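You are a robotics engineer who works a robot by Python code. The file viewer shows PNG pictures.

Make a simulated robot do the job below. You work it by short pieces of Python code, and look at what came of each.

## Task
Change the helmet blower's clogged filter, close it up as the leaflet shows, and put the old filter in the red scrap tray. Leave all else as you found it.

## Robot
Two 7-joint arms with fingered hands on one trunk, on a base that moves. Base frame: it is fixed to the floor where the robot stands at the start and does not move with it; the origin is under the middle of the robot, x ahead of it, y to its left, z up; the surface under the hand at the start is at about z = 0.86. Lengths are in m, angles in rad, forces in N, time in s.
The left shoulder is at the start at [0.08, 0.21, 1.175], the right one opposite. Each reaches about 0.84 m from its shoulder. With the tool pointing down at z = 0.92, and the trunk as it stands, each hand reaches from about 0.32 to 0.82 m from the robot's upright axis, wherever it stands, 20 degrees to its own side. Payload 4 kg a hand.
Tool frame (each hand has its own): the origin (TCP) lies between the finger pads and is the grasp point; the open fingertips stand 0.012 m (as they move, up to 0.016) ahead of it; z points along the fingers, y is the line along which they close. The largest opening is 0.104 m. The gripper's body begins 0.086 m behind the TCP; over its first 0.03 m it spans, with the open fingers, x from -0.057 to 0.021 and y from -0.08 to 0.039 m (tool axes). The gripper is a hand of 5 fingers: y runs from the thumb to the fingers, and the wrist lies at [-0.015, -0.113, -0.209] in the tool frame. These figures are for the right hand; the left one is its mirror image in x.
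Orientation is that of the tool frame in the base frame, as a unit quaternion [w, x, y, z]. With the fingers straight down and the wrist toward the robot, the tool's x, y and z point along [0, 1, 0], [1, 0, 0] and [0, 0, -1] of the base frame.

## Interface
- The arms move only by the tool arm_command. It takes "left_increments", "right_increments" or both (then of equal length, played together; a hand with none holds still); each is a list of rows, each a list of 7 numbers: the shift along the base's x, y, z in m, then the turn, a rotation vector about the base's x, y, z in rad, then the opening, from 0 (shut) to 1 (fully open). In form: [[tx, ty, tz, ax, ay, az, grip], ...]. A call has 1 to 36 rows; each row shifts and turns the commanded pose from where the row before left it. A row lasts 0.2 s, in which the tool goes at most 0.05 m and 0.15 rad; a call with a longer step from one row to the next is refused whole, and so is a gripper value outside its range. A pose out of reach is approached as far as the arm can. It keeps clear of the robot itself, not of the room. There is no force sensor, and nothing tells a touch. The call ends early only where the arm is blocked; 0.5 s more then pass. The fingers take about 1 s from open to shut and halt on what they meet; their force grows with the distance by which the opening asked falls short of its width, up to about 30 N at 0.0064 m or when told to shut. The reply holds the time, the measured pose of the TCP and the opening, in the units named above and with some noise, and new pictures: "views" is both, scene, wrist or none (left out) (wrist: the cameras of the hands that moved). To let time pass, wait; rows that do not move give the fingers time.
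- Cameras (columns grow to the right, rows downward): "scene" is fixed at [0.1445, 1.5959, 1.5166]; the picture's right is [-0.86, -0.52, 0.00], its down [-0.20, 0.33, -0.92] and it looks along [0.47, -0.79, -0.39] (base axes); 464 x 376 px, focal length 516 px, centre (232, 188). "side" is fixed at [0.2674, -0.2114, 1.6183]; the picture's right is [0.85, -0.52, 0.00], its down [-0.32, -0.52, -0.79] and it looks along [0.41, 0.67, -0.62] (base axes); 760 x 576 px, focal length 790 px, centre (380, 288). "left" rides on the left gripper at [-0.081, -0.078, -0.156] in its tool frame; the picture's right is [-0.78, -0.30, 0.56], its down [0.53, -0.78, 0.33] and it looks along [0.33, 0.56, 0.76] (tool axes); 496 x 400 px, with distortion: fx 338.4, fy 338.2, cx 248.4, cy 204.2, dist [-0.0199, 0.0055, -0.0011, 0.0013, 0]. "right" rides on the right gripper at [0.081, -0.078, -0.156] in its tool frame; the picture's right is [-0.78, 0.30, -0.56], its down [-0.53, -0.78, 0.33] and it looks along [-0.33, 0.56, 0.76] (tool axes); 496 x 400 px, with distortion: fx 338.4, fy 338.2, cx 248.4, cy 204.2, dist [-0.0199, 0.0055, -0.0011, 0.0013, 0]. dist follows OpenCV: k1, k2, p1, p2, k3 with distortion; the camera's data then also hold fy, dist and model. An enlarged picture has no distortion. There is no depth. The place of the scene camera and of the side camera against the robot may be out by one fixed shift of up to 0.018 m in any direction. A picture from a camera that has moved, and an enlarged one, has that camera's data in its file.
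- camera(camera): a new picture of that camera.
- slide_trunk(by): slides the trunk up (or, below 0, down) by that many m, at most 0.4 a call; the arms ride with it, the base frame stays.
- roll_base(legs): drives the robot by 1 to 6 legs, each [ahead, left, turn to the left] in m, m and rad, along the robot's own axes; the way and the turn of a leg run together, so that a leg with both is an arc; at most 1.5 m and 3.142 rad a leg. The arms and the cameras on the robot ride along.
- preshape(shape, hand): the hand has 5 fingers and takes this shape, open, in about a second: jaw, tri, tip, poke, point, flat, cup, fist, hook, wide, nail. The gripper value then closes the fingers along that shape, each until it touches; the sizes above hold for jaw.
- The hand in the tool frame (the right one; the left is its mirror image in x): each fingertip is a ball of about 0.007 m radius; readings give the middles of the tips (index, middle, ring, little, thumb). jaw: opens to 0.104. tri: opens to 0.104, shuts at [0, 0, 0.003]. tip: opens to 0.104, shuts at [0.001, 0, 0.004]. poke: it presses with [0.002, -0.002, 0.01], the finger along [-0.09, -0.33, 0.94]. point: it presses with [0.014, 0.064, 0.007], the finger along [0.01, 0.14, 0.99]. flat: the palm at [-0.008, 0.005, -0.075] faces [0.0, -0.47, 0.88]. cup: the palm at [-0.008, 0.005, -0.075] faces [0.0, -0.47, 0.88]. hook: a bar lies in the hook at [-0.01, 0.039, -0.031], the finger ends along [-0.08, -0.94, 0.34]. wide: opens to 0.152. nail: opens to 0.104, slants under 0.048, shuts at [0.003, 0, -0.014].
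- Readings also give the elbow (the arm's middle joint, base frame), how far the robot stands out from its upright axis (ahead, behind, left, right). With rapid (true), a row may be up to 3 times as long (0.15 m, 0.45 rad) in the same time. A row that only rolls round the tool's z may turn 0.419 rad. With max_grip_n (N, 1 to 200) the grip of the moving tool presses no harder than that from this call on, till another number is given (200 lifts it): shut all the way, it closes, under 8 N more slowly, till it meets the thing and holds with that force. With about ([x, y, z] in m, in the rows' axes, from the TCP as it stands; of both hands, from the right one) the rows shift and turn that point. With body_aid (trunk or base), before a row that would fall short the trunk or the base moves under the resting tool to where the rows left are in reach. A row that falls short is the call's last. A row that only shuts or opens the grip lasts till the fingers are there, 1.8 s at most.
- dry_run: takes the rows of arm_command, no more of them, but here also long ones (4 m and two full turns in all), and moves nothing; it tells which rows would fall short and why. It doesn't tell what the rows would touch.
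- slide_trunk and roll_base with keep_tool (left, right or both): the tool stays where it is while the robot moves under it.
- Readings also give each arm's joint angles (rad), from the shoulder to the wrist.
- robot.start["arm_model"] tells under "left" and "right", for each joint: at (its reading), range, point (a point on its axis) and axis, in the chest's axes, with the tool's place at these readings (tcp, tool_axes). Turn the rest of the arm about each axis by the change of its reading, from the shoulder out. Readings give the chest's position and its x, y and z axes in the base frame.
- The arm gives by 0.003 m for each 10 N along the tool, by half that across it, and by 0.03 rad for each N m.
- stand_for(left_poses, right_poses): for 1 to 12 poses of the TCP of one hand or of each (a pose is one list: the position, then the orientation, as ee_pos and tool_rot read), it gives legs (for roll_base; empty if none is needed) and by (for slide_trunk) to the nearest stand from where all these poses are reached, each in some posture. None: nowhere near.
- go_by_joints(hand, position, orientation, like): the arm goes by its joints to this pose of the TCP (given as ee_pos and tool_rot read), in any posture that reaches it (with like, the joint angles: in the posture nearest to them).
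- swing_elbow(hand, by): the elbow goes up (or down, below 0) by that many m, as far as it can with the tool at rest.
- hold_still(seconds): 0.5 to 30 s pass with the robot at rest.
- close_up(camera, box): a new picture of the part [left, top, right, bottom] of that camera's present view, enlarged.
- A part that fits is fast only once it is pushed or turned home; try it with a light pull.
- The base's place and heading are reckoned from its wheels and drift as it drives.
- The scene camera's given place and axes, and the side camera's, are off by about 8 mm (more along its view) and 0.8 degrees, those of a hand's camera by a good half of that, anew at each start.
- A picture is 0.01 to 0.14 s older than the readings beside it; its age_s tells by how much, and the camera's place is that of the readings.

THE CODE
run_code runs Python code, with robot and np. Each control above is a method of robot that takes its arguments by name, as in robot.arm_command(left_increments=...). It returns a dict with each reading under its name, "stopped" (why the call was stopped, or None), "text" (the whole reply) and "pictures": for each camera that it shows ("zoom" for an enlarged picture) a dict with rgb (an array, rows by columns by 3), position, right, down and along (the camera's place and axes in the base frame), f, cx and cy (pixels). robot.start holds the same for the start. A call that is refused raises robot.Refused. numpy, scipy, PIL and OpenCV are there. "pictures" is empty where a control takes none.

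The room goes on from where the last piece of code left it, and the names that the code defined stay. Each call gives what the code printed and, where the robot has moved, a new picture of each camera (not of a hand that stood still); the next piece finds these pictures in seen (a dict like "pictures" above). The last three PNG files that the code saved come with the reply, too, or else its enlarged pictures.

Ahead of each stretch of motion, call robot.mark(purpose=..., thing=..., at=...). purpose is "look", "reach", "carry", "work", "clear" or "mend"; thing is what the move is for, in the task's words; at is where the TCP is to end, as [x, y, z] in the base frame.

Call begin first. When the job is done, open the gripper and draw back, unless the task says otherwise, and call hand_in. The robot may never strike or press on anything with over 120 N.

Request:
begin()

```text
The code runs in /workdir/runs/start0.
clock: 0.0
left_ee_pos: [0.4976, 0.3614, 1.1387]
left_tool_rot: [0.0, 0.707, 0.707, -0.002]
left_grip_width: 0.104
left_shape: jaw
left_fingertips: [[-0.0064, 0.0577, 0.003], [0.0113, 0.0587, 0.0044], [0.028, 0.0598, -0.0005], [0.0436, 0.0577, -0.0189], [-0.0003, -0.059, 0.002]]
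left_joint angles: [0.979, 1.375, -0.602, 1.621, 1.051, -1.909, 0.239]
left_elbow: [0.2345, 0.4572, 1.1022]
right_ee_pos: [0.4925, -0.0314, 1.0371]
right_tool_rot: [0.001, 0.707, 0.707, -0.001]
right_grip_width: 0.1036
right_shape: jaw
right_fingertips: [[0.0055, 0.0578, 0.0027], [-0.0117, 0.059, 0.0045], [-0.0279, 0.0589, 0.0002], [-0.0435, 0.0575, -0.0196], [0.0001, -0.0583, 0.0016]]
right_joint angles: [-0.846, 0.953, 0.442, 1.785, -0.677, -1.929, -0.024]
right_elbow: [0.2302, -0.0282, 0.9853]
trunk travel left (down, up): [-0.55, 0.29]
robot x, y, heading: [-0.0004, -0.0005, -0.002]
stands out: [0.573, 0.27, 0.53, 0.299]
chest position: [0.0025, 0.0016, 1.1756]
chest axes: [[1.0, 0.0, -0.0025], [0.0, 1.0, -0.0016], [0.0025, 0.0016, 1.0]]
at 0 s; pictures: scene, right, left, side
```

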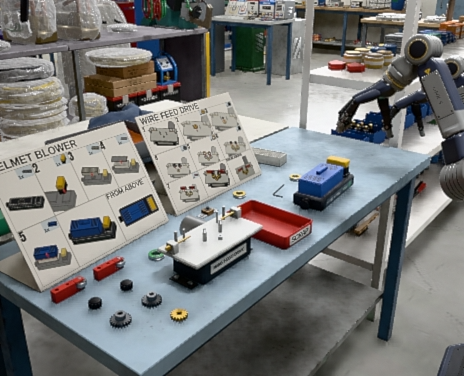

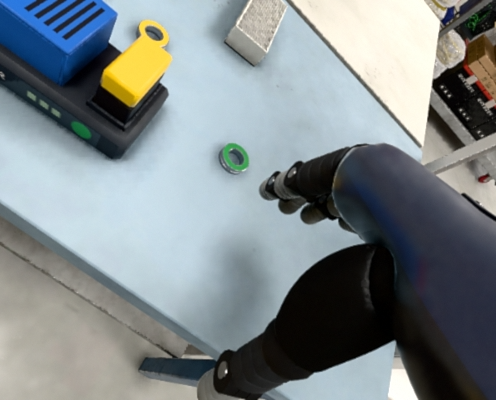

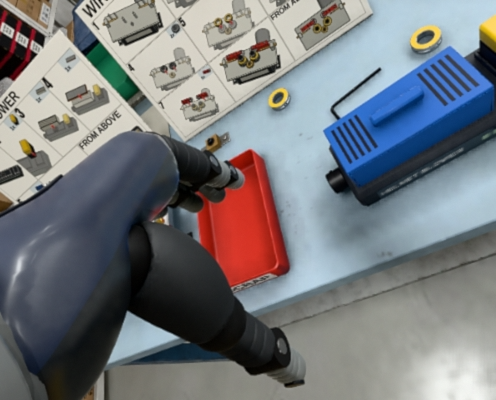

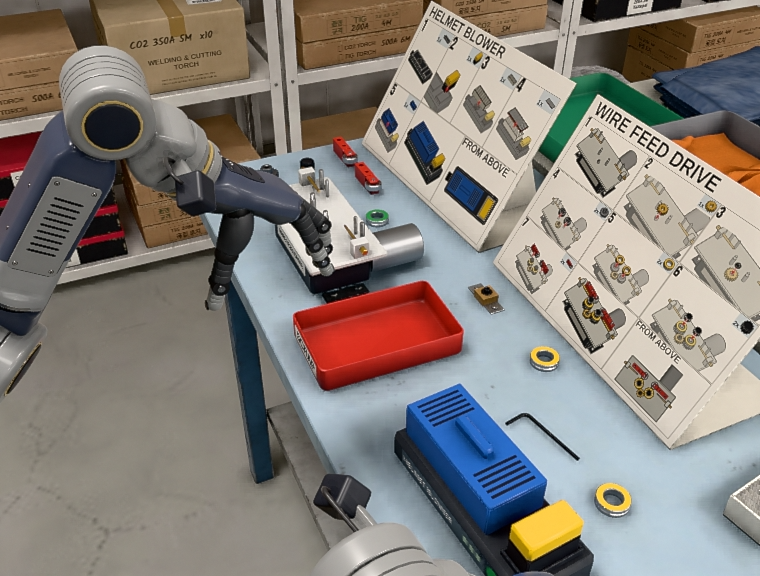

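```python
from PIL import Image
import os
def save(p,name,scale=1):
    im=Image.fromarray(np.asarray(p['rgb']).astype('uint8'))
    if scale!=1: im=im.resize((int(im.width*scale),int(im.height*scale)),Image.LANCZOS)
    im.save(name)
def zoom(cam,box,name=None,scale=1):
    r=robot.close_up(camera=cam,box=box)
    p=r['pictures']['zoom']
    if name: save(p,name,scale)
    return p
z1=zoom('side',[360,0,580,250],'z1.png')
z2=zoom('scene',[0,115,175,295],'z2.png')
z3=zoom('side',[380,370,640,576],'z3.png')
print(z1['rgb'].shape, {k:v for k,v in z1.items() if k!='rgb'})
print(robot.start.keys())
```

```text
(576, 760, 3) {'position': array([ 0.2674, -0.2114,  1.6183]), 'right': array([ 0.8523, -0.5231,  0.    ]), 'down': array([-0.3218, -0.5243, -0.7884]), 'along': array([ 0.4124,  0.6719, -0.6151]), 'f': 1819.8, 'cx': 172.6, 'cy': 663.6, 'age_s': 0.057}
dict_keys(['stopped', 'text', 'clock', 'left_ee_pos', 'left_tool_rot', 'left_grip_width', 'left_shape', 'left_fingertips', 'left_joint angles', 'left_elbow', 'right_ee_pos', 'right_tool_rot', 'right_grip_width', 'right_shape', 'right_fingertips', 'right_joint angles', 'right_elbow', 'trunk travel left (down, up)', 'robot x, y, heading', 'stands out', 'chest position', 'chest axes', 'pictures', 'arm_model'])
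at 0 s; pictures: z1.png, z2.png, z3.png
```

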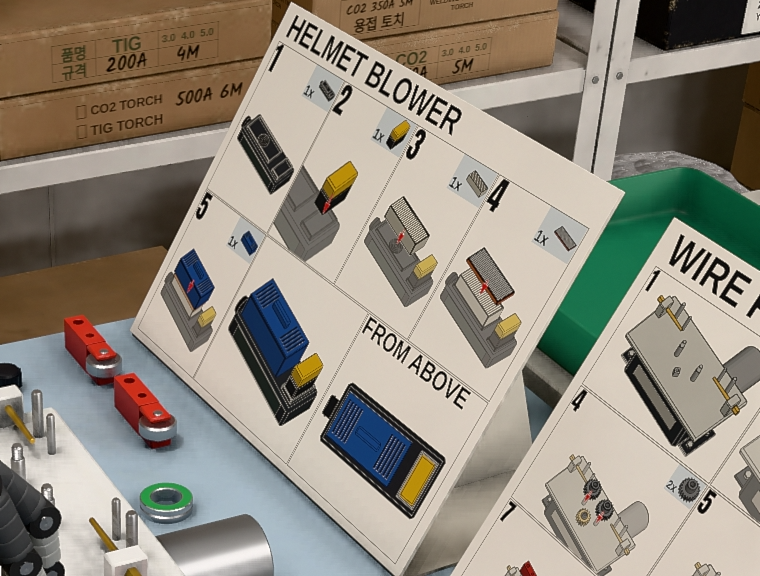

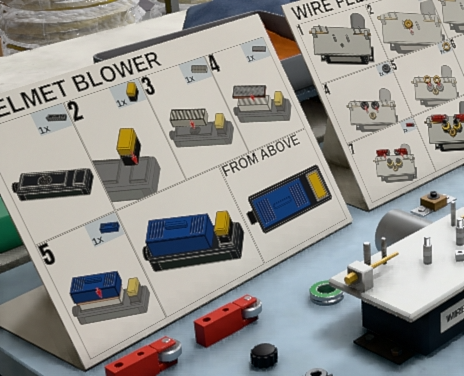

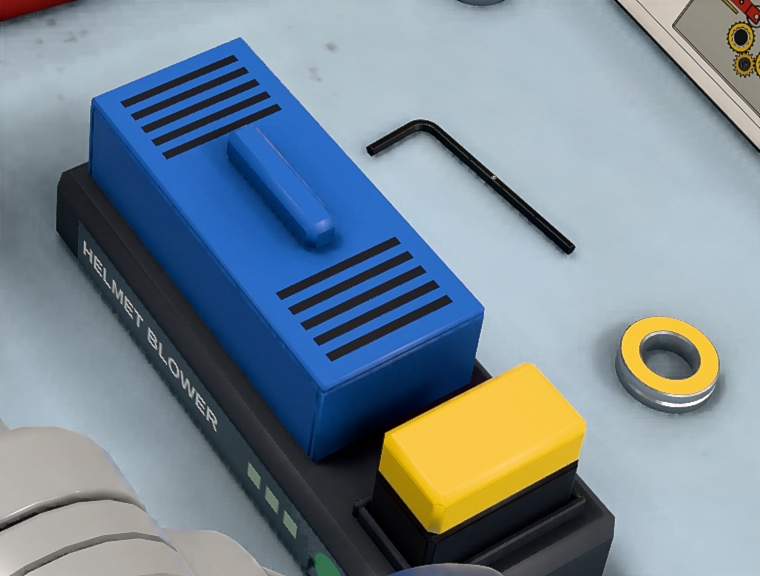

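```python
z1=zoom('side',[455,45,565,175],'z1.png',1.5)
z2=zoom('side',[370,85,470,195],'z2.png',1.5)
z3=zoom('scene',[60,130,150,200],'z3.png',2)
```

```text
at 0 s; pictures: z1.png, z2.png, z3.png
```

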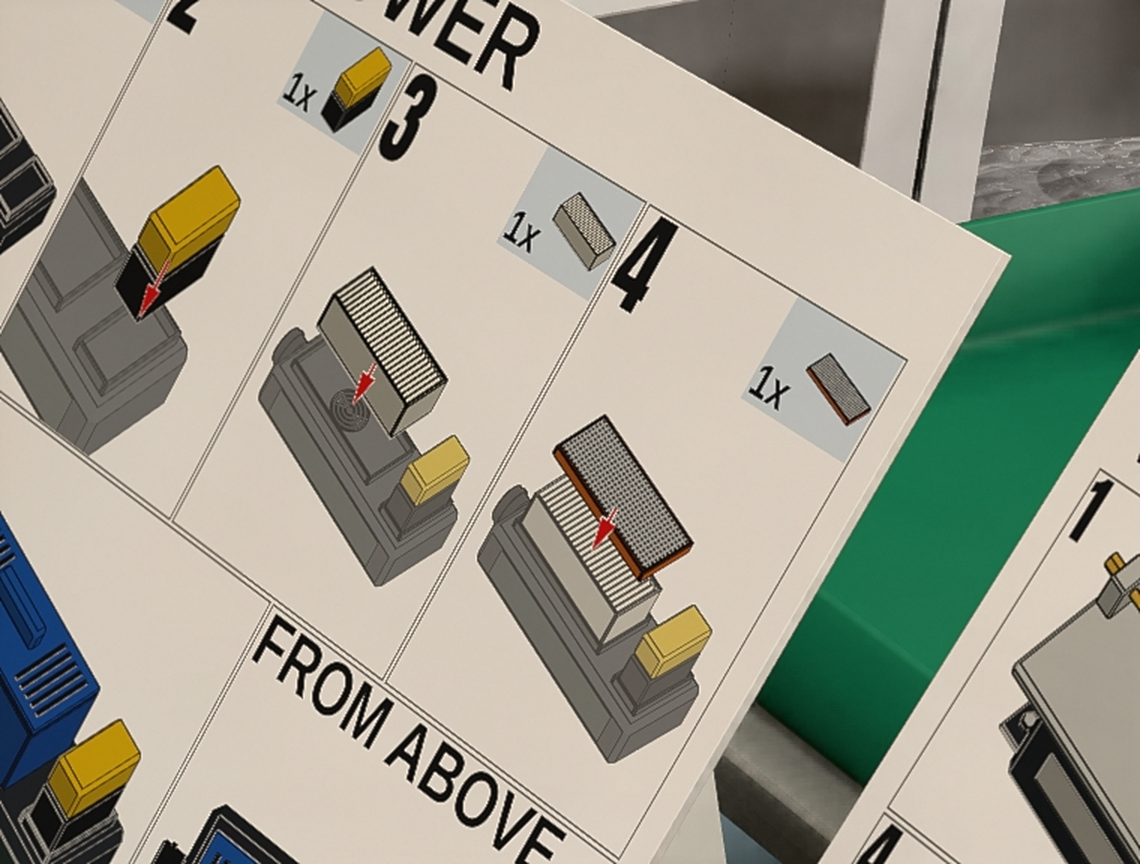

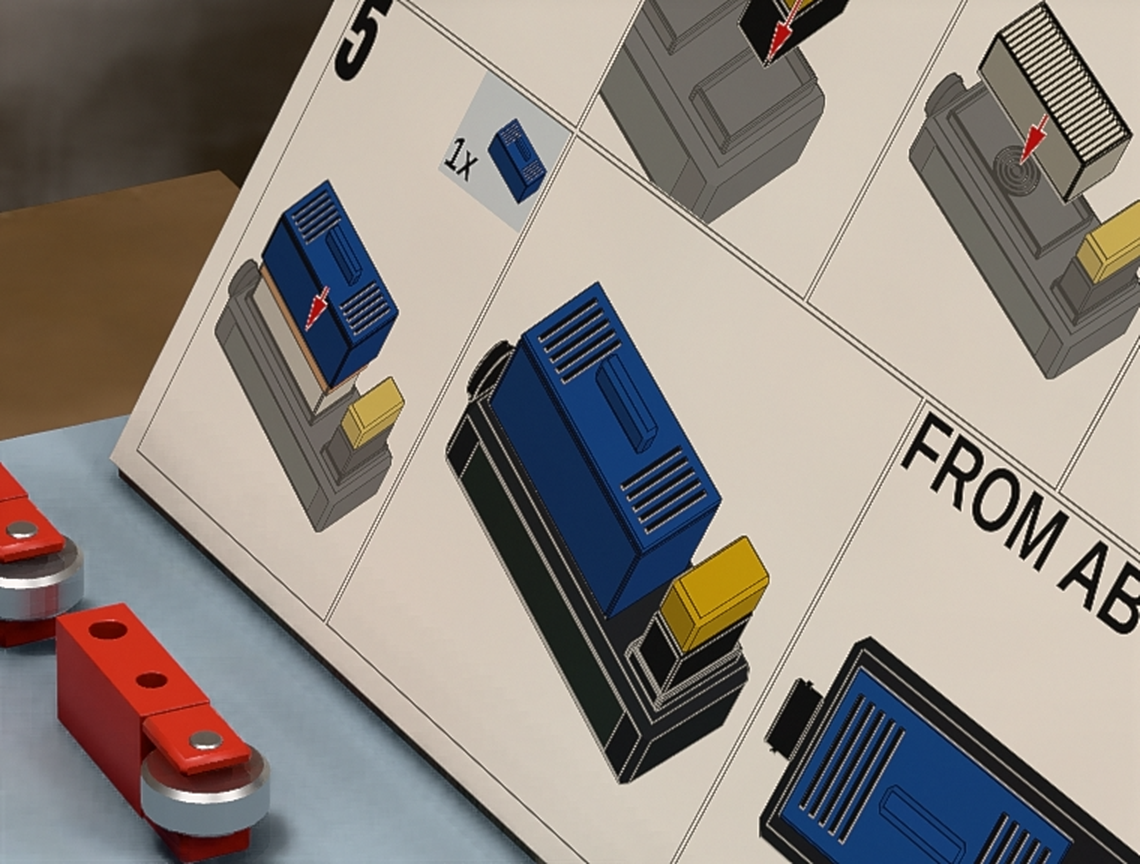

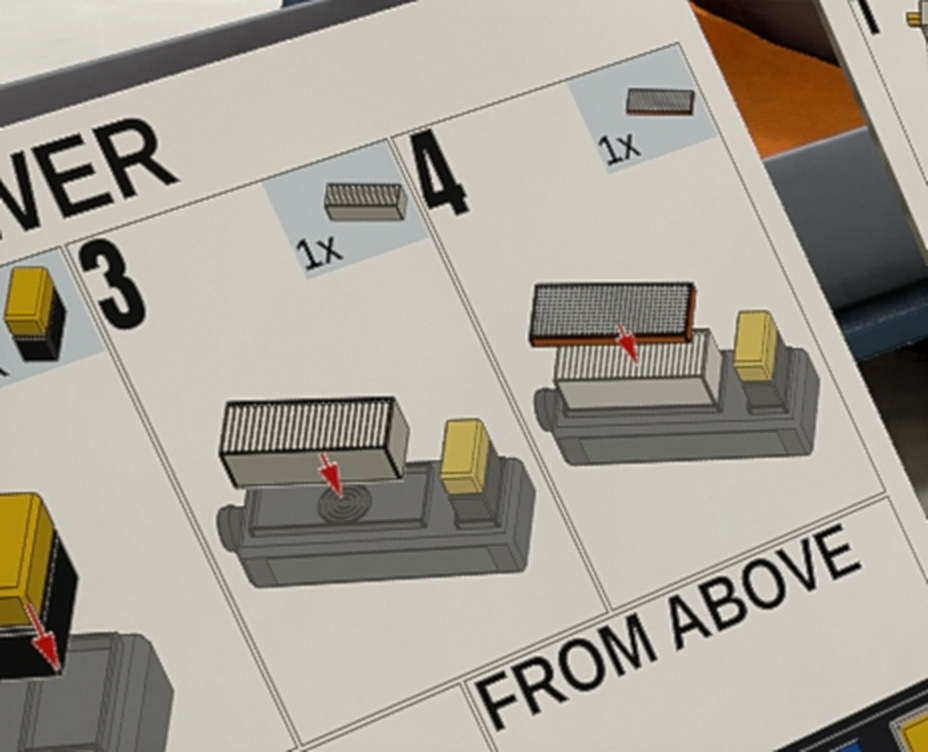

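```python
z1=zoom('scene',[240,130,370,230],'z1.png',2)
z2=zoom('right',[200,0,330,100],'z2.png',2)
z3=zoom('right',[0,0,220,180],'z3.png',2)
```

```text
at 0 s; pictures: z1.png, z2.png, z3.png
```

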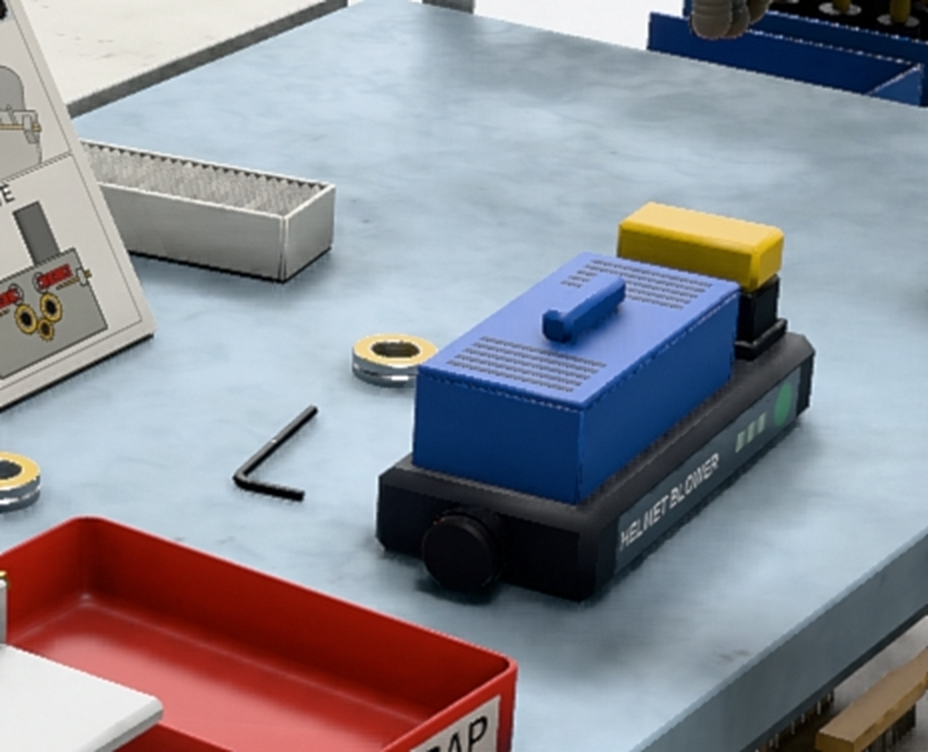

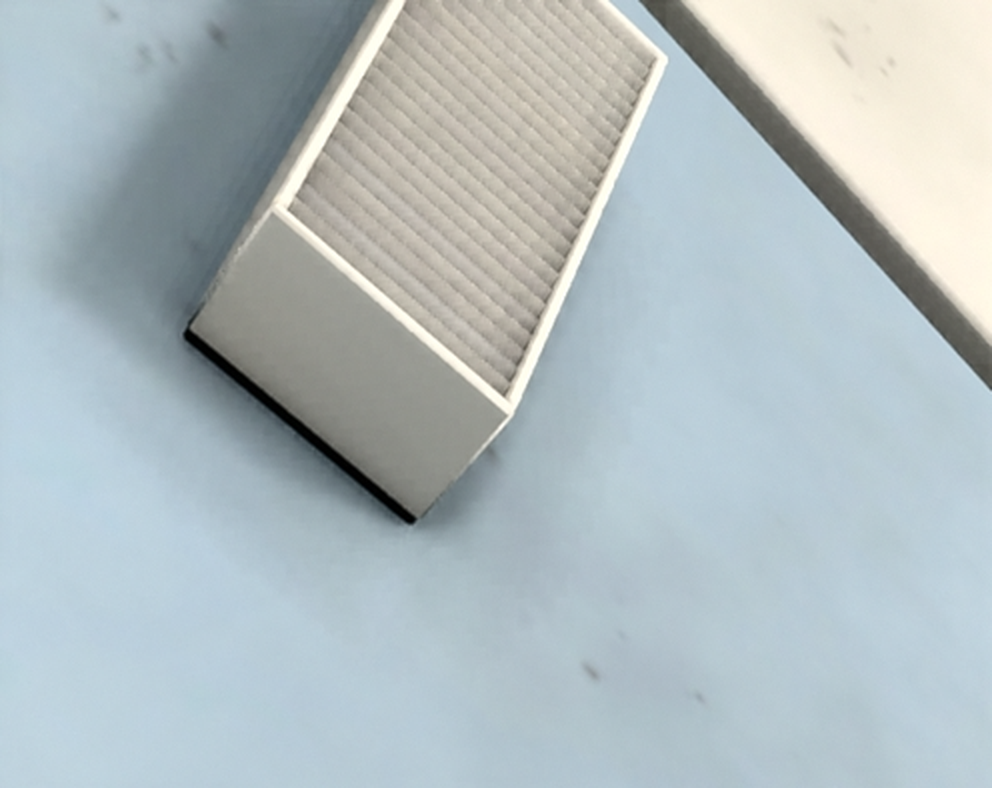

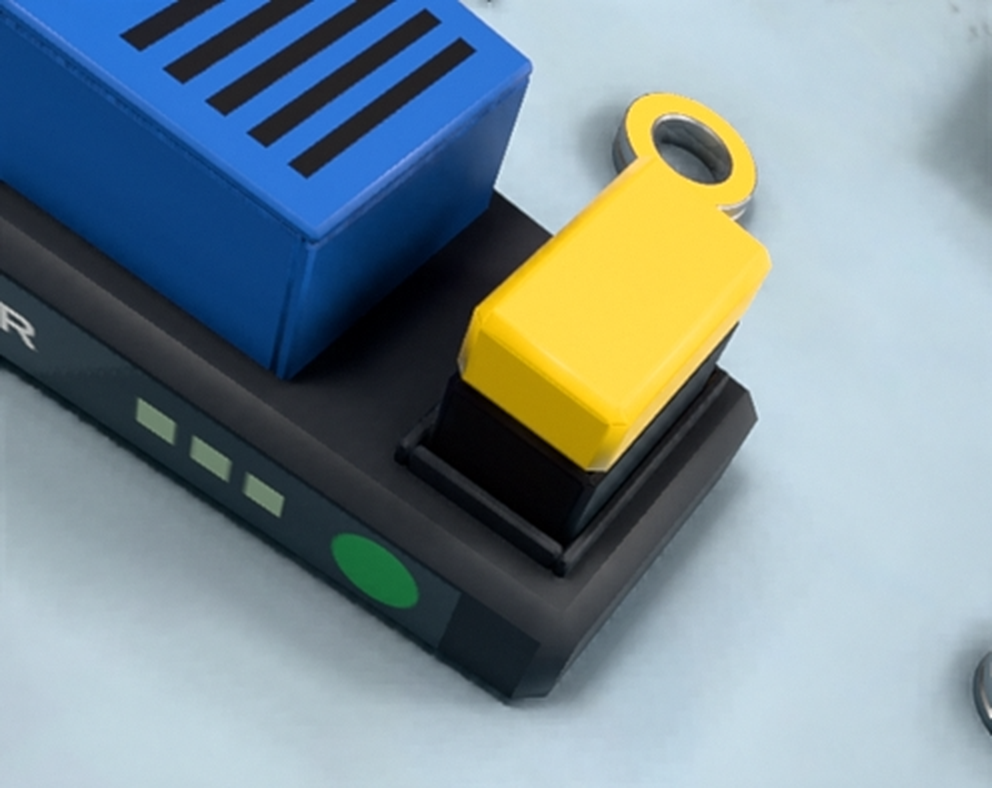

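```python
import cv2
from scipy.spatial.transform import Rotation as Rot
np.set_printoptions(precision=4,suppress=True,linewidth=160)
def ray(p,u,v):
    if 'dist' in p and p['dist'] is not None and np.any(np.asarray(p['dist'])!=0):
        K=np.array([[p['f'],0,p['cx']],[0,p.get('fy',p['f']),p['cy']],[0,0,1.]])
        x,y=cv2.undistortPoints(np.array([[[u,v]]],float),K,np.asarray(p['dist'],float))[0,0]
    else:
        x=(u-p['cx'])/p['f']; y=(v-p['cy'])/p.get('fy',p['f'])
    d=np.asarray(p['along'])+x*np.asarray(p['right'])+y*np.asarray(p['down'])
    return np.asarray(p['position'],float), d/np.linalg.norm(d)
def onz(p,u,v,z):
    o,d=ray(p,u,v); return o+d*(z-o[2])/d[2]
def tri(obs):
    A=np.zeros((3,3));b=np.zeros(3);rs=[]
    for p,u,v in obs:
        o,d=ray(p,u,v);M=np.eye(3)-np.outer(d,d);A+=M;b+=M@o;rs.append((o,M))
    X=np.linalg.solve(A,b)
    return X,[round(float(np.linalg.norm(M@(X-o))),4) for o,M in rs]
def proj(p,X):
    d=np.asarray(X,float)-np.asarray(p['position'])
    x=d@np.asarray(p['right'])/(d@np.asarray(p['along']));y=d@np.asarray(p['down'])/(d@np.asarray(p['along']))
    if 'dist' in p and p['dist'] is not None:
        k1,k2,p1,p2,k3=p['dist'];r2=x*x+y*y;k=1+k1*r2+k2*r2*r2+k3*r2**3
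        x,y=x*k+2*p1*x*y+p2*(r2+2*x*x),y*k+p1*(r2+2*y*y)+2*p2*x*y
    return np.array([p['f']*x+p['cx'],p.get('fy',p['f'])*y+p['cy']])
Zs=zoom('side',[380,370,640,576])
Zc=zoom('scene',[240,130,370,230])
Zr=zoom('right',[0,0,220,180],'z3.png',2)
Zl=zoom('left',[300,10,496,220],'z1.png',2)
Zrf=zoom('right',[200,0,330,100])
Zsf=zoom('side',[640,440,760,576],'z2.png',1)
print({k:v for k,v in Zl.items() if k!='rgb'})
S0=robot.start['pictures']
print({k:v for k,v in S0['left'].items() if k!='rgb'})
print(robot.start['arm_model'])
```

```text
{'position': array([0.4191, 0.2797, 1.2936]), 'right': array([-0.2951, -0.7779, -0.5548]), 'down': array([-0.7793,  0.5319, -0.3314]), 'along': array([ 0.5529,  0.3346, -0.7631]), 'f': 629.0, 'cx': 10.6, 'cy': 364.1, 'age_s': 0.038}
{'position': array([0.4191, 0.2797, 1.2936]), 'right': array([-0.2951, -0.7779, -0.5548]), 'down': array([-0.7793,  0.5319, -0.3314]), 'along': array([ 0.5529,  0.3346, -0.7631]), 'f': 338.4, 'cx': 248.4, 'cy': 204.2, 'fy': 338.2, 'dist': array([-0.0199,  0.0055, -0.0011,  0.0013,  0.    ]), 'model': 'radial', 'age_s': 0.038}
{'left': {'at': [0.97913, 1.37584, -0.60214, 1.62106, 1.05086, -1.90939, 0.23963], 'range': [[-1.8675, 1.8675], [-1.15192, 2.16421], [-2.56563, 2.56563], [0.03491, 2.56563], [-2.86234, 2.86234], [-2.00713, 2.00713], [-3.00197, 3.00197]], 'point': [[0.0769, 0.2081, 0.0706], [0.077, 0.2082, 0.0006], [0.1263, 0.2815, -0.0166], [0.2302, 0.4562, -0.0729], [0.2695, 0.4185, 0.0086], [0.3773, 0.3726, 0.1756], [0.4197, 0.3727, 0.1198]], 'axis': [[-0.0025, -0.0016, 1.0], [0.83, -0.5577, 0.0012], [-0.5477, -0.8146, 0.1911], [0.6242, -0.5499, -0.5549], [-0.5289, 0.2254, -0.8182], [-0.1888, -0.9712, -0.1454], [-0.6048, -0.0016, 0.7964]], 'slides': [False, False, False, False, False, False, False], 'tcp':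 [0.4916, 0.358, -0.0333], 'tool_axes': [[-0.0001, 1.0, 0.0019], [1.0, 0.0001, 0.0038], [0.0038, 0.0019, -1.0]]}, 'right': {'at': [-0.84683, 0.95382, 0.44174, 1.78547, -0.67771, -1.92807, -0.02513], 'range': [[-1.8675, 1.8675], [-1.15192, 2.16421], [-2.56563, 2.56563], [0.03491, 2.56563], [-2.86234, 2.86234], [-2.00713, 2.00713], [-3.00197, 3.00197]], 'point': [[0.0769, -0.2119, 0.07], [0.077, -0.2118, 0.0], [0.1258, -0.1567, -0.0519], [0.2262, -0.0304, -0.1877], [0.2641, -0.0452, -0.0985], [0.3731, -0.0504, 0.0739], [0.4154, -0.0503, 0.0182]], 'axis': [[0.0025, 0.0016, -1.0], [0.7492, -0.6623, 0.0009], [0.5417, 0.612, -0.5763], [0.5143, -0.7835, -0.3487], [0.5342, -0.0253, 0.845], [-0.02, -0.9996, -0.0174], [0.6049, 0.0017, -0.7963]], 'slides': [False, False, False, False, False, False, False], 'tcp': [0.4874, -0.0349, -0.1348], 'tool_axes': [[0.0, 1.0, 0.0022], [1.0, 0.0, 0.0039], [0.0039, 0.0022, -1.0]]}}
at 0 s; pictures: z3.png, z1.png, z2.png
```

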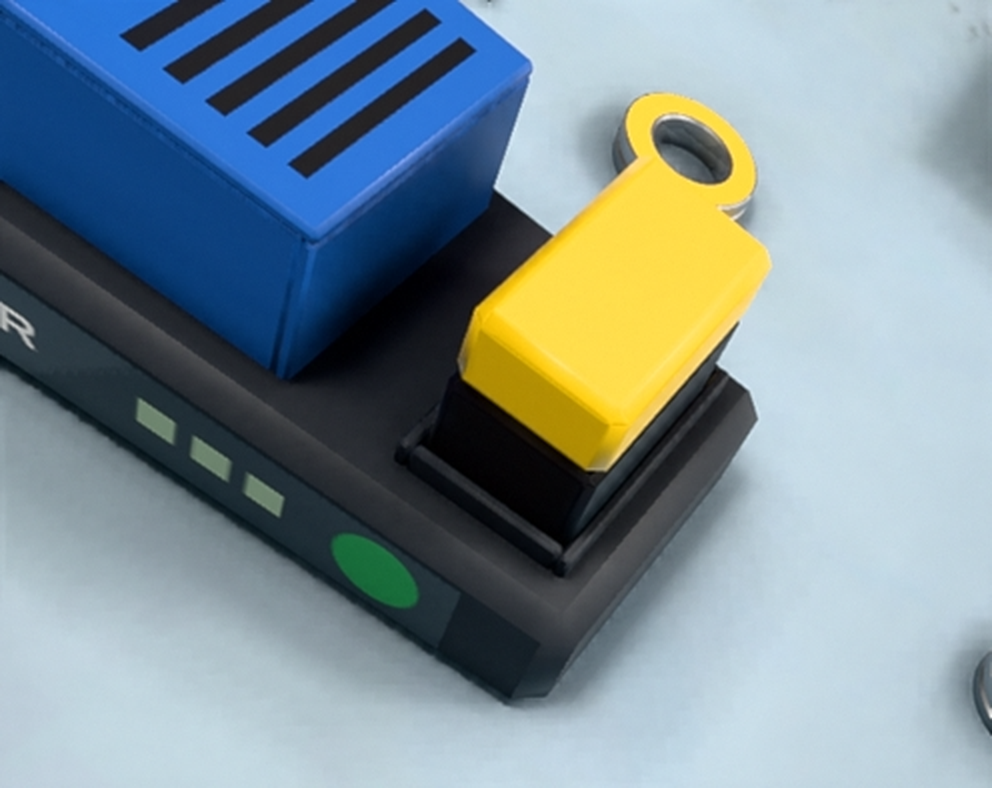

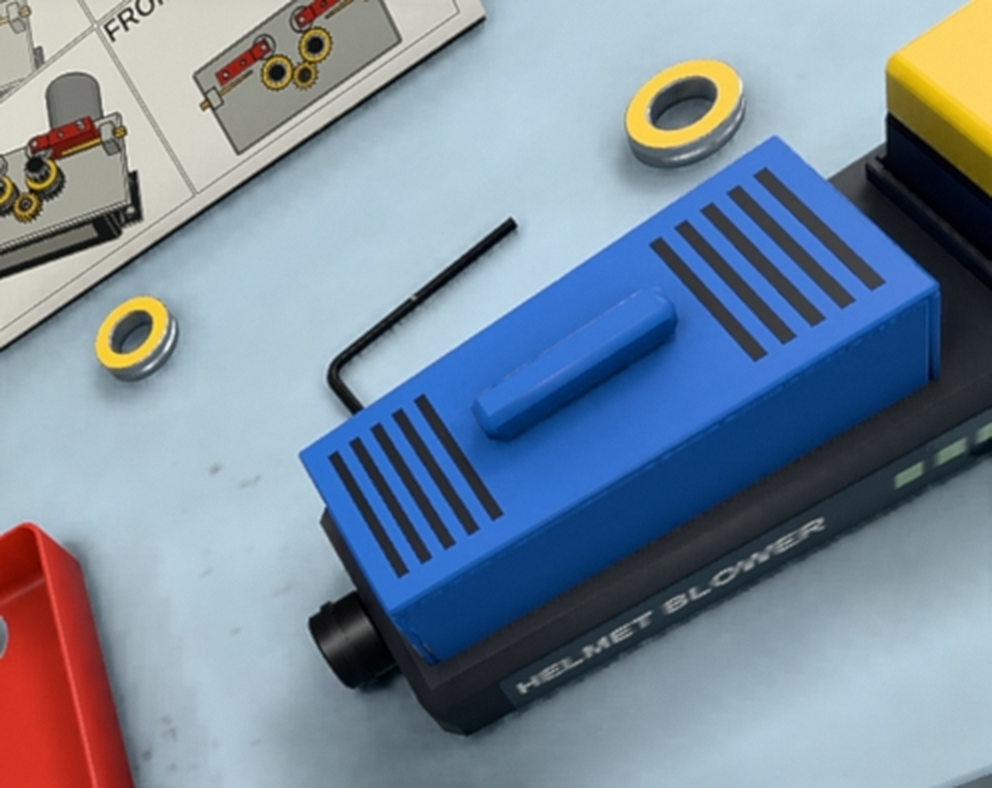

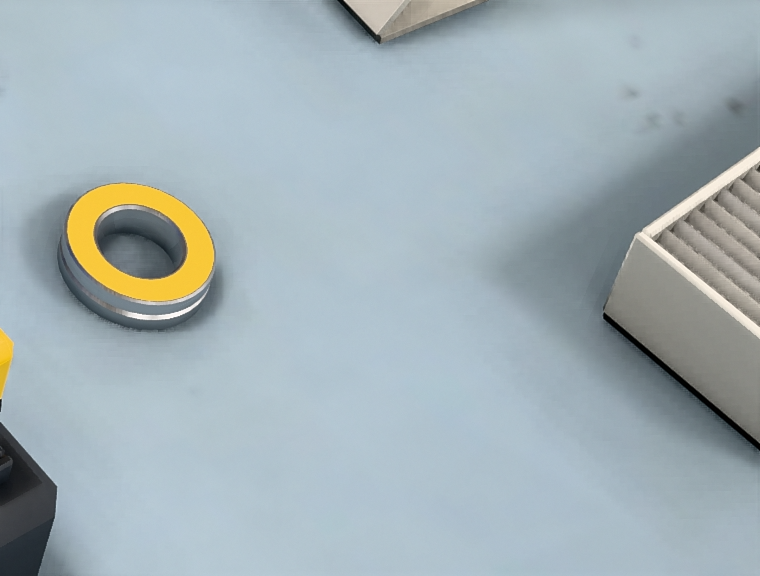

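```python
obs={'A':[(Zs,323,388),(Zr,156,118),(Zl,469,141.5),(Zc,370.5,141.5)],
'B':[(Zs,484,308),(Zr,265.5,33),(Zl,389,68),(Zc,293.5,126.5)],
'C':[(Zs,241,38),(Zl,150,227.5),(Zc,208,184)],
'D':[(Zs,92,100),(Zl,196,306),(Zc,291,201.5)],
'Abot':[(Zs,315,462),(Zr,142,190),(Zl,468,190)],
'ring':[(Zs,669,355),(Zr,346,74),(Zl,342,53),(Zc,198,175)],
'fTL':[(Zsf,641,234),(Zrf,139,102),(Zc,142,109)],
'fBL':[(Zsf,604,318),(Zrf,92,169),(Zc,142,141)],
'fTR':[(Zrf,256,205),(Zc,167,93)],
'fBR':[(Zrf,207,262),(Zc,165,125)],
}
for k,o in obs.items():
    print(k,*tri(o))
    if len(o)>=3 and k in('A','B','Abot','ring'): print('   hands only',*tri([o[1],o[2]]))
```

```text
A [0.6157 0.1422 0.9557] [0.0048, 0.0076, 0.0023, 0.0025]
   hands only [0.6229 0.1396 0.9421] [0.0015, 0.0015]
B [0.6877 0.1392 0.9548] [0.0054, 0.0074, 0.0022, 0.0026]
   hands only [0.6963 0.1364 0.9417] [0.0004, 0.0004]
C [0.6948 0.3022 0.9567] [0.0027, 0.0043, 0.0025]
D [0.6222 0.3041 0.9582] [0.0028, 0.0036, 0.0024]
Abot [0.6173 0.1428 0.9077] [0.0056, 0.0067, 0.0013]
   hands only [0.6236 0.1397 0.895 ] [0.0009, 0.0009]
ring [0.7826 0.1214 0.8825] [0.005, 0.0072, 0.0025, 0.0039]
   hands only [0.7935 0.1179 0.8675] [0.0002, 0.0002]
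fTL [0.8788 0.0443 0.9067] [0.0048, 0.0071, 0.004]
fBL [0.8772 0.0438 0.8729] [0.0047, 0.0074, 0.0045]
fTR [ 0.8828 -0.0187  0.9034] [0.0037, 0.0037]
fBR [ 0.8835 -0.0192  0.8687] [0.0038, 0.0038]
at 0 s; pictures: none, as the robot has not moved
```

```python
for k in ['scene','side','left','right']:
    save(S0[k],f's_{k}.png',2 if k!='side' else 1.5)
R0=S0['right'];L0=S0['left'];Sd=S0['side'];Sc=S0['scene']
print('edge R',onz(R0,0,205,.86),onz(R0,210,350,.86))
print('right edge R',onz(R0,290,2,.86),onz(R0,420,155,.86),onz(R0,393,345,.86),onz(R0,388,395,.86))
print('edge L',onz(L0,280,308,.86),onz(L0,495,222,.86),onz(L0,110,362,.86))
print('scene corners',onz(Sc,431,157,.872),onz(Sc,290,127,.872),onz(Sc,145,374,.872))
print('tray side',[onz(Sd,u,v,.905) for u,v in [(293,315),(425,281),(464,330),(320,372)]])
print('tray left',[onz(L0,u,v,.893) for u,v in [(252,150),(290,270)]])
print('leaflet foot',onz(Sd,672,447,.872),onz(Sd,493,263,.872),onz(Sd,760,420,.872))
print('green ring',onz(R0,234,156,.87))
print('filter far corner',onz(Zrf,333,29,.894),onz(Zrf,256,205,.894),onz(Zrf,139,102,.894),onz(Zrf,92,169,.86),onz(Zrf,207,262,.86))
print('legs scene',onz(Sc,385,340,0.012))
z=zoom('scene',[280,150,464,376],'z1.png',2)
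z=zoom('side',[150,150,400,500],'z2.png',1)
z=zoom('scene',[200,110,330,200],'z3.png',2)
```

```text
edge R [0.5105 0.1183 0.86  ] [ 0.4796 -0.1143  0.86  ]
right edge R [ 1.129  -0.0234  0.86  ] [ 1.05   -0.4541  0.86  ] [ 0.5958 -0.3997  0.86  ] [ 0.5253 -0.396   0.86  ]
edge L [0.5541 0.481  0.86  ] [0.5267 0.204  0.86  ] [0.6124 0.8495 0.86  ]
scene corners [ 0.4468 -0.3507  0.872 ] [ 1.0693 -0.4433  0.872 ] [0.6335 1.0749 0.872 ]
tray side [array([0.6091, 0.5792, 0.905 ]), array([0.8114, 0.5472, 0.905 ]), array([0.7949, 0.4274, 0.905 ]), array([0.5873, 0.458 , 0.905 ])]
tray left [array([0.7966, 0.4146, 0.893 ]), array([0.5822, 0.4329, 0.893 ])]
leaflet foot [0.9065 0.1483 0.872 ] [0.956  0.5646 0.872 ] [1.0355 0.121  0.872 ]
green ring [ 0.7023 -0.0486  0.87  ]
filter far corner [ 1.0388 -0.0149  0.894 ] [ 0.8907 -0.0199  0.894 ] [0.8893 0.039  0.894 ] [0.8855 0.0388 0.86  ] [ 0.8891 -0.0201  0.86  ]
legs scene [ 0.5133 -0.3276  0.012 ]
at 0 s; pictures: z1.png, z2.png, z3.png
```

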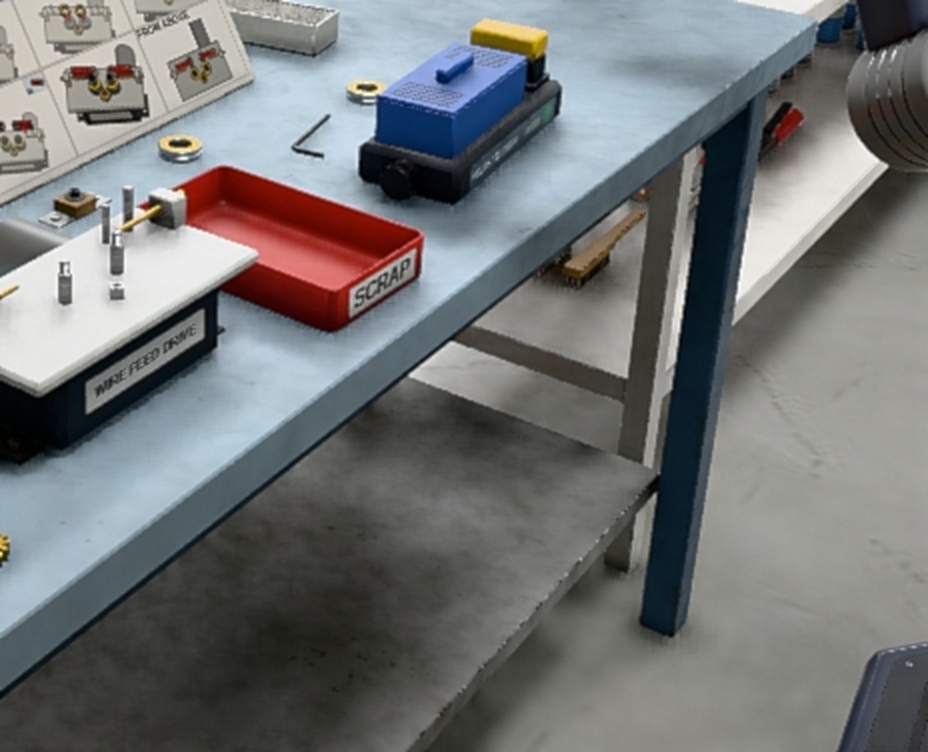

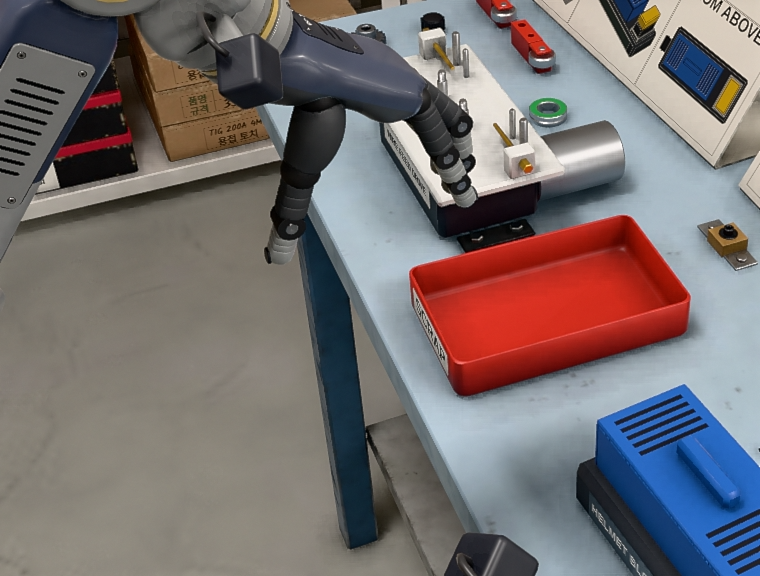

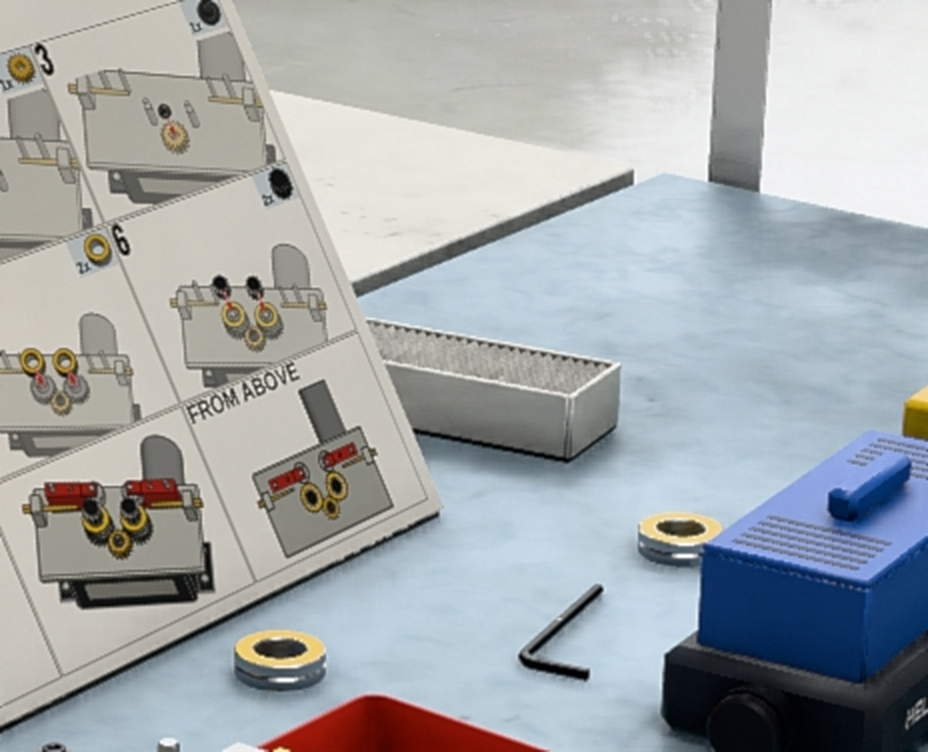

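```python
def Rtool(yaw,tilt=0,lean=0):
    # yaw: heading of tool y from base +x ; tilt about tool y ; lean about tool x
    R0_=np.array([[0,1,0],[1,0,0],[0,0,-1.]]).T
    return Rot.from_euler('z',yaw,degrees=True)*Rot.from_matrix(R0_)*Rot.from_euler('y',tilt,degrees=True)*Rot.from_euler('x',lean,degrees=True)
def q(R): x,y,z,w=R.as_quat(); return [w,x,y,z]
def fromq(qq): return Rot.from_quat([qq[1],qq[2],qq[3],qq[0]])
def pose(p,R): return [float(a) for a in list(p)+q(R)]
print(Rtool(92,-20).as_matrix())
for tilt in (0,-10,-20,-30):
  for x in (0.955,0.93):
    r=robot.stand_for(right_poses=[pose([x,0.012,0.88],Rtool(92,tilt))])
    print(tilt,x,r['text'][:300].replace('\n',' | '))
z=zoom('scene',[400,270,464,376],'z1.png',2)
print(onz(Sc,445,331,0.25),onz(Sc,438,345,0.2),onz(Sc,431,376,0.05))
z=zoom('left',[100,200,496,400],'z2.png',2)
z=zoom('right',[0,200,260,400],'z3.png',2)
```

```text
[[-0.9391 -0.0349  0.3418]
 [-0.0328  0.9994  0.0119]
 [-0.342   0.     -0.9397]]
0 0.955 legs: [[0.3, 0.075, 0.0], [0.0, 0.0, 1.047]] | by: 0.0
0 0.93 legs: [[0.3, 0.075, 0.0], [0.0, 0.0, 0.524]] | by: 0.0
-10 0.955 legs: [[0.3, 0.075, 0.0], [0.0, 0.0, 0.524]] | by: 0.0
-10 0.93 legs: [[0.3, 0.075, 0.0], [0.0, 0.0, 0.262]] | by: -0.1
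-20 0.955 legs: [[0.3, 0.075, 0.0], [0.0, 0.0, 0.262]] | by: 0.0
-20 0.93 legs: [[0.3, 0.075, 0.0], [0.0, 0.0, 0.262]] | by: 0.0
-30 0.955 legs: [[0.3, 0.075, 0.0], [0.0, 0.0, 0.262]] | by: 0.0
-30 0.93 legs: [[0.3, 0.075, 0.0]] | by: 0.0
[ 0.2738 -0.1928  0.25  ] [ 0.2861 -0.1625  0.2   ] [ 0.2893 -0.1587  0.05  ]
at 0 s; pictures: scene, side, z1.png, z2.png, z3.png
```

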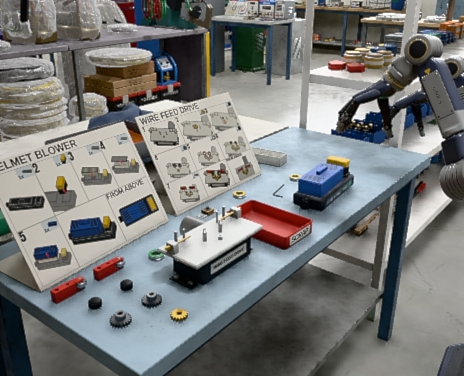

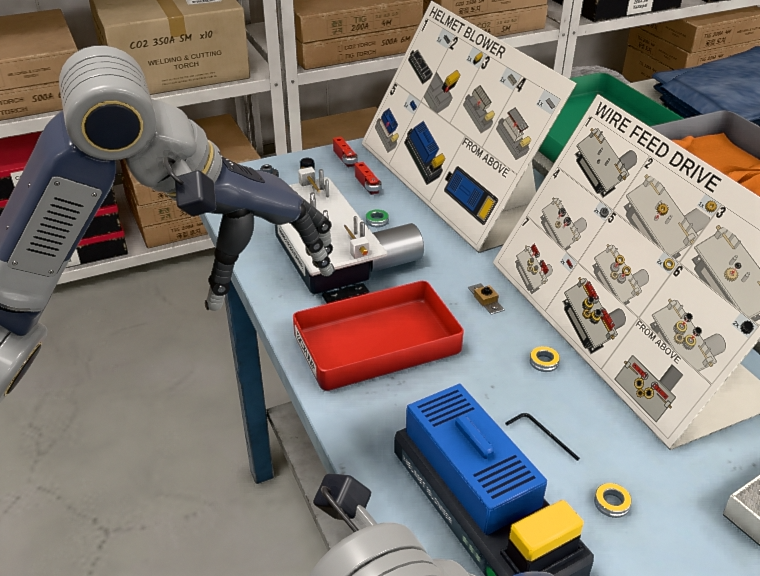

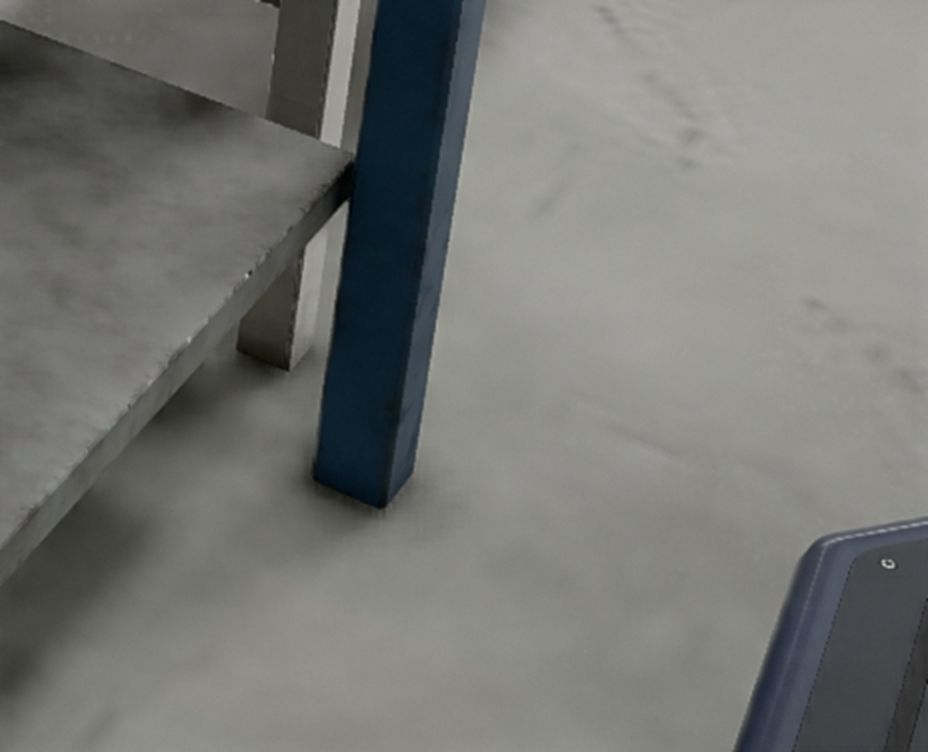

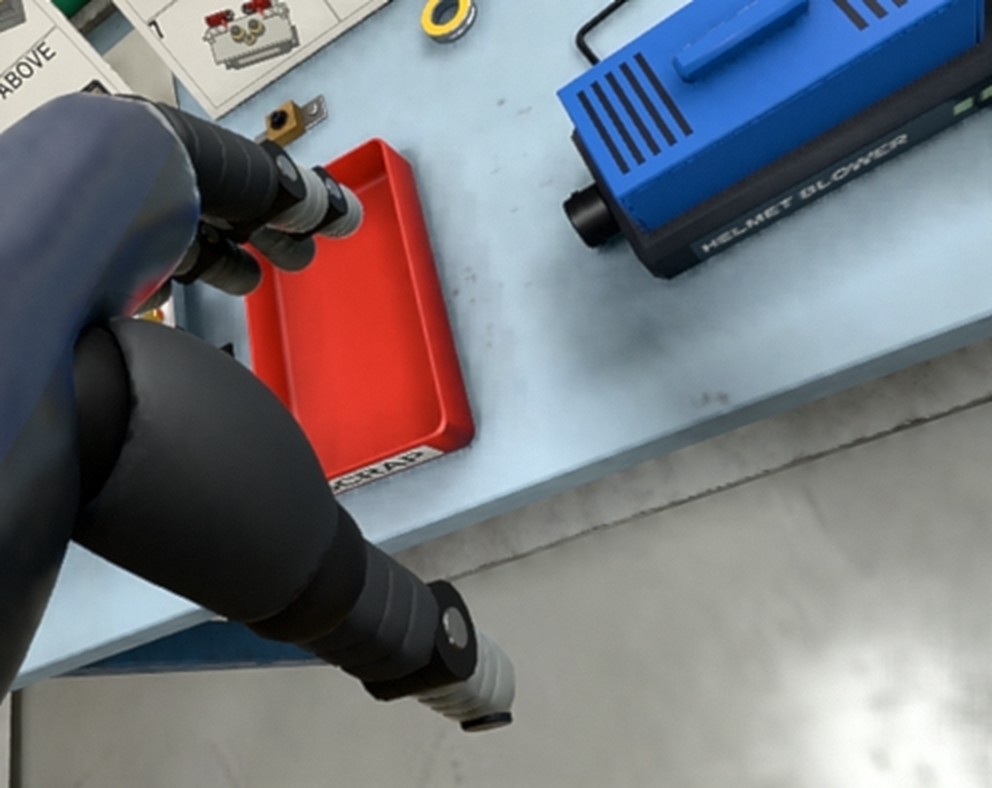

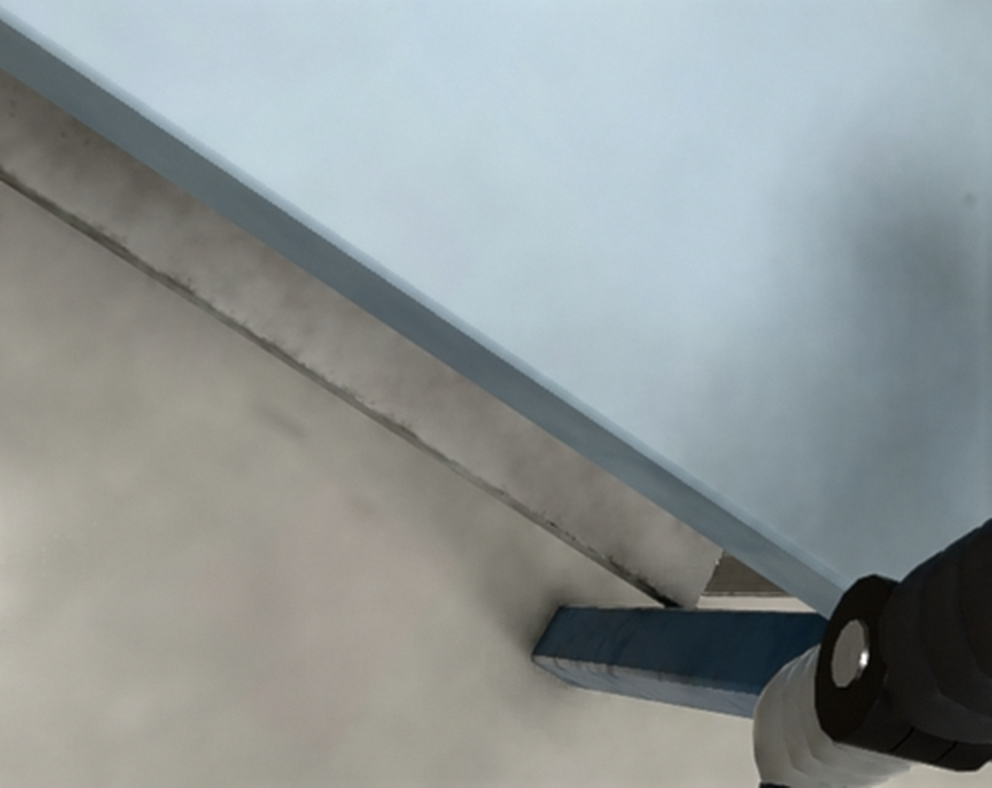

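```python
Zc2=zoom('scene',[400,270,464,376]);Zr2=zoom('right',[0,200,260,400]);Zl2=zoom('left',[100,200,496,400])
print('leg foot',tri([(Zc2,192,254),(Zr2,266,328)]))
print('leg foot2',tri([(Zc2,157,238),(Zr2,281,303)]))
# shelf edge: line in scene from (177,80) to (0,272); in right from (0,85) to (335,302)
for zs in (0.18,0.22,0.25,0.28,0.32):
    print(zs,onz(Zc2,177,79,zs+.012),onz(Zc2,0,272,zs+.012),'|',onz(Zr2,0,84,zs),onz(Zr2,335,301,zs),'|',onz(Zl2,230,288,zs),onz(Zl2,495,197,zs))
for zs in (0.15,0.2,0.25,0.3,0.35):
    print('base',zs,onz(Zc2,405,271,zs),onz(Zc2,463,259,zs),onz(Zc2,375,370,zs))
AM=robot.start['arm_model']
def fk(side,qs,full=False):
    m=AM[side];R=np.eye(3);t=np.zeros(3);pts=[]
    for a,p,q0,qq in zip(m['axis'],m['point'],m['at'],qs):
        a=np.array(a)/np.linalg.norm(a);p=np.array(p)
        pts.append(R@p+t)
        Ri=Rot.from_rotvec(a*(qq-q0)).as_matrix()
        t=t+R@(p-Ri@p);R=R@Ri
    P=R@np.array(m['tcp'])+t;T=R@np.array(m['tool_axes']).T
    return (P,T,pts) if full else (P,T)
print(fk('right',AM['right']['at'],True))
```

```text
leg foot (array([ 0.4962, -0.3148,  0.0183]), [0.004, 0.004])
leg foot2 (array([ 0.5402, -0.32  ,  0.0201]), [0.0053, 0.0053])
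0.18 [ 0.5673 -0.4147  0.192 ] [0.6278 0.043  0.192 ] | [0.622  0.2056 0.18  ] [ 0.5507 -0.3484  0.18  ] | [0.705  0.8057 0.18  ] [0.6237 0.1304 0.18  ]
0.22 [ 0.5545 -0.3539  0.232 ] [0.6132 0.0899 0.232 ] | [0.6139 0.1995 0.22  ] [ 0.5455 -0.3327  0.22  ] | [0.6947 0.7868 0.22  ] [0.6163 0.1358 0.22  ]
0.25 [ 0.545  -0.3084  0.262 ] [0.6023 0.125  0.262 ] | [0.6078 0.1949 0.25  ] [ 0.5415 -0.3209  0.25  ] | [0.687  0.7726 0.25  ] [0.6108 0.1398 0.25  ]
0.28 [ 0.5354 -0.2629  0.292 ] [0.5913 0.1602 0.292 ] | [0.6017 0.1903 0.28  ] [ 0.5375 -0.3091  0.28  ] | [0.6793 0.7584 0.28  ] [0.6053 0.1438 0.28  ]
0.32 [ 0.5226 -0.2022  0.332 ] [0.5767 0.2071 0.332 ] | [0.5936 0.1842 0.32  ] [ 0.5322 -0.2933  0.32  ] | [0.669  0.7395 0.32  ] [0.598  0.1492 0.32  ]
base 0.15 [ 0.2582 -0.2396  0.15  ] [ 0.2063 -0.2942  0.15  ] [ 0.2565 -0.0629  0.15  ]
base 0.2 [ 0.2541 -0.1725  0.2   ] [ 0.204  -0.2251  0.2   ] [ 0.2524 -0.0022  0.2   ]
base 0.25 [ 0.2499 -0.1053  0.25  ] [ 0.2018 -0.1559  0.25  ] [0.2483 0.0585 0.25  ]
base 0.3 [ 0.2458 -0.0382  0.3   ] [ 0.1995 -0.0868  0.3   ] [0.2442 0.1192 0.3   ]
base 0.35 [0.2416 0.029  0.35  ] [ 0.1972 -0.0176  0.35  ] [0.2401 0.1799 0.35  ]
(array([ 0.4874, -0.0349, -0.1348]), array([[ 0.    ,  1.    ,  0.0039],
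       [ 1.    ,  0.    ,  0.0022],
       [ 0.0022,  0.0039, -1.    ]]), [array([ 0.0769, -0.2119,  0.07  ]), array([ 0.077 , -0.2118,  0.    ]), array([ 0.1258, -0.1567, -0.0519]), array([ 0.2262, -0.0304, -0.1877]), array([ 0.2641, -0.0452, -0.0985]), array([ 0.3731, -0.0504,  0.0739]), array([ 0.4154, -0.0503,  0.0182])])
at 0 s; pictures: 032_zoom.png, 033_zoom.png, 034_zoom.png
```

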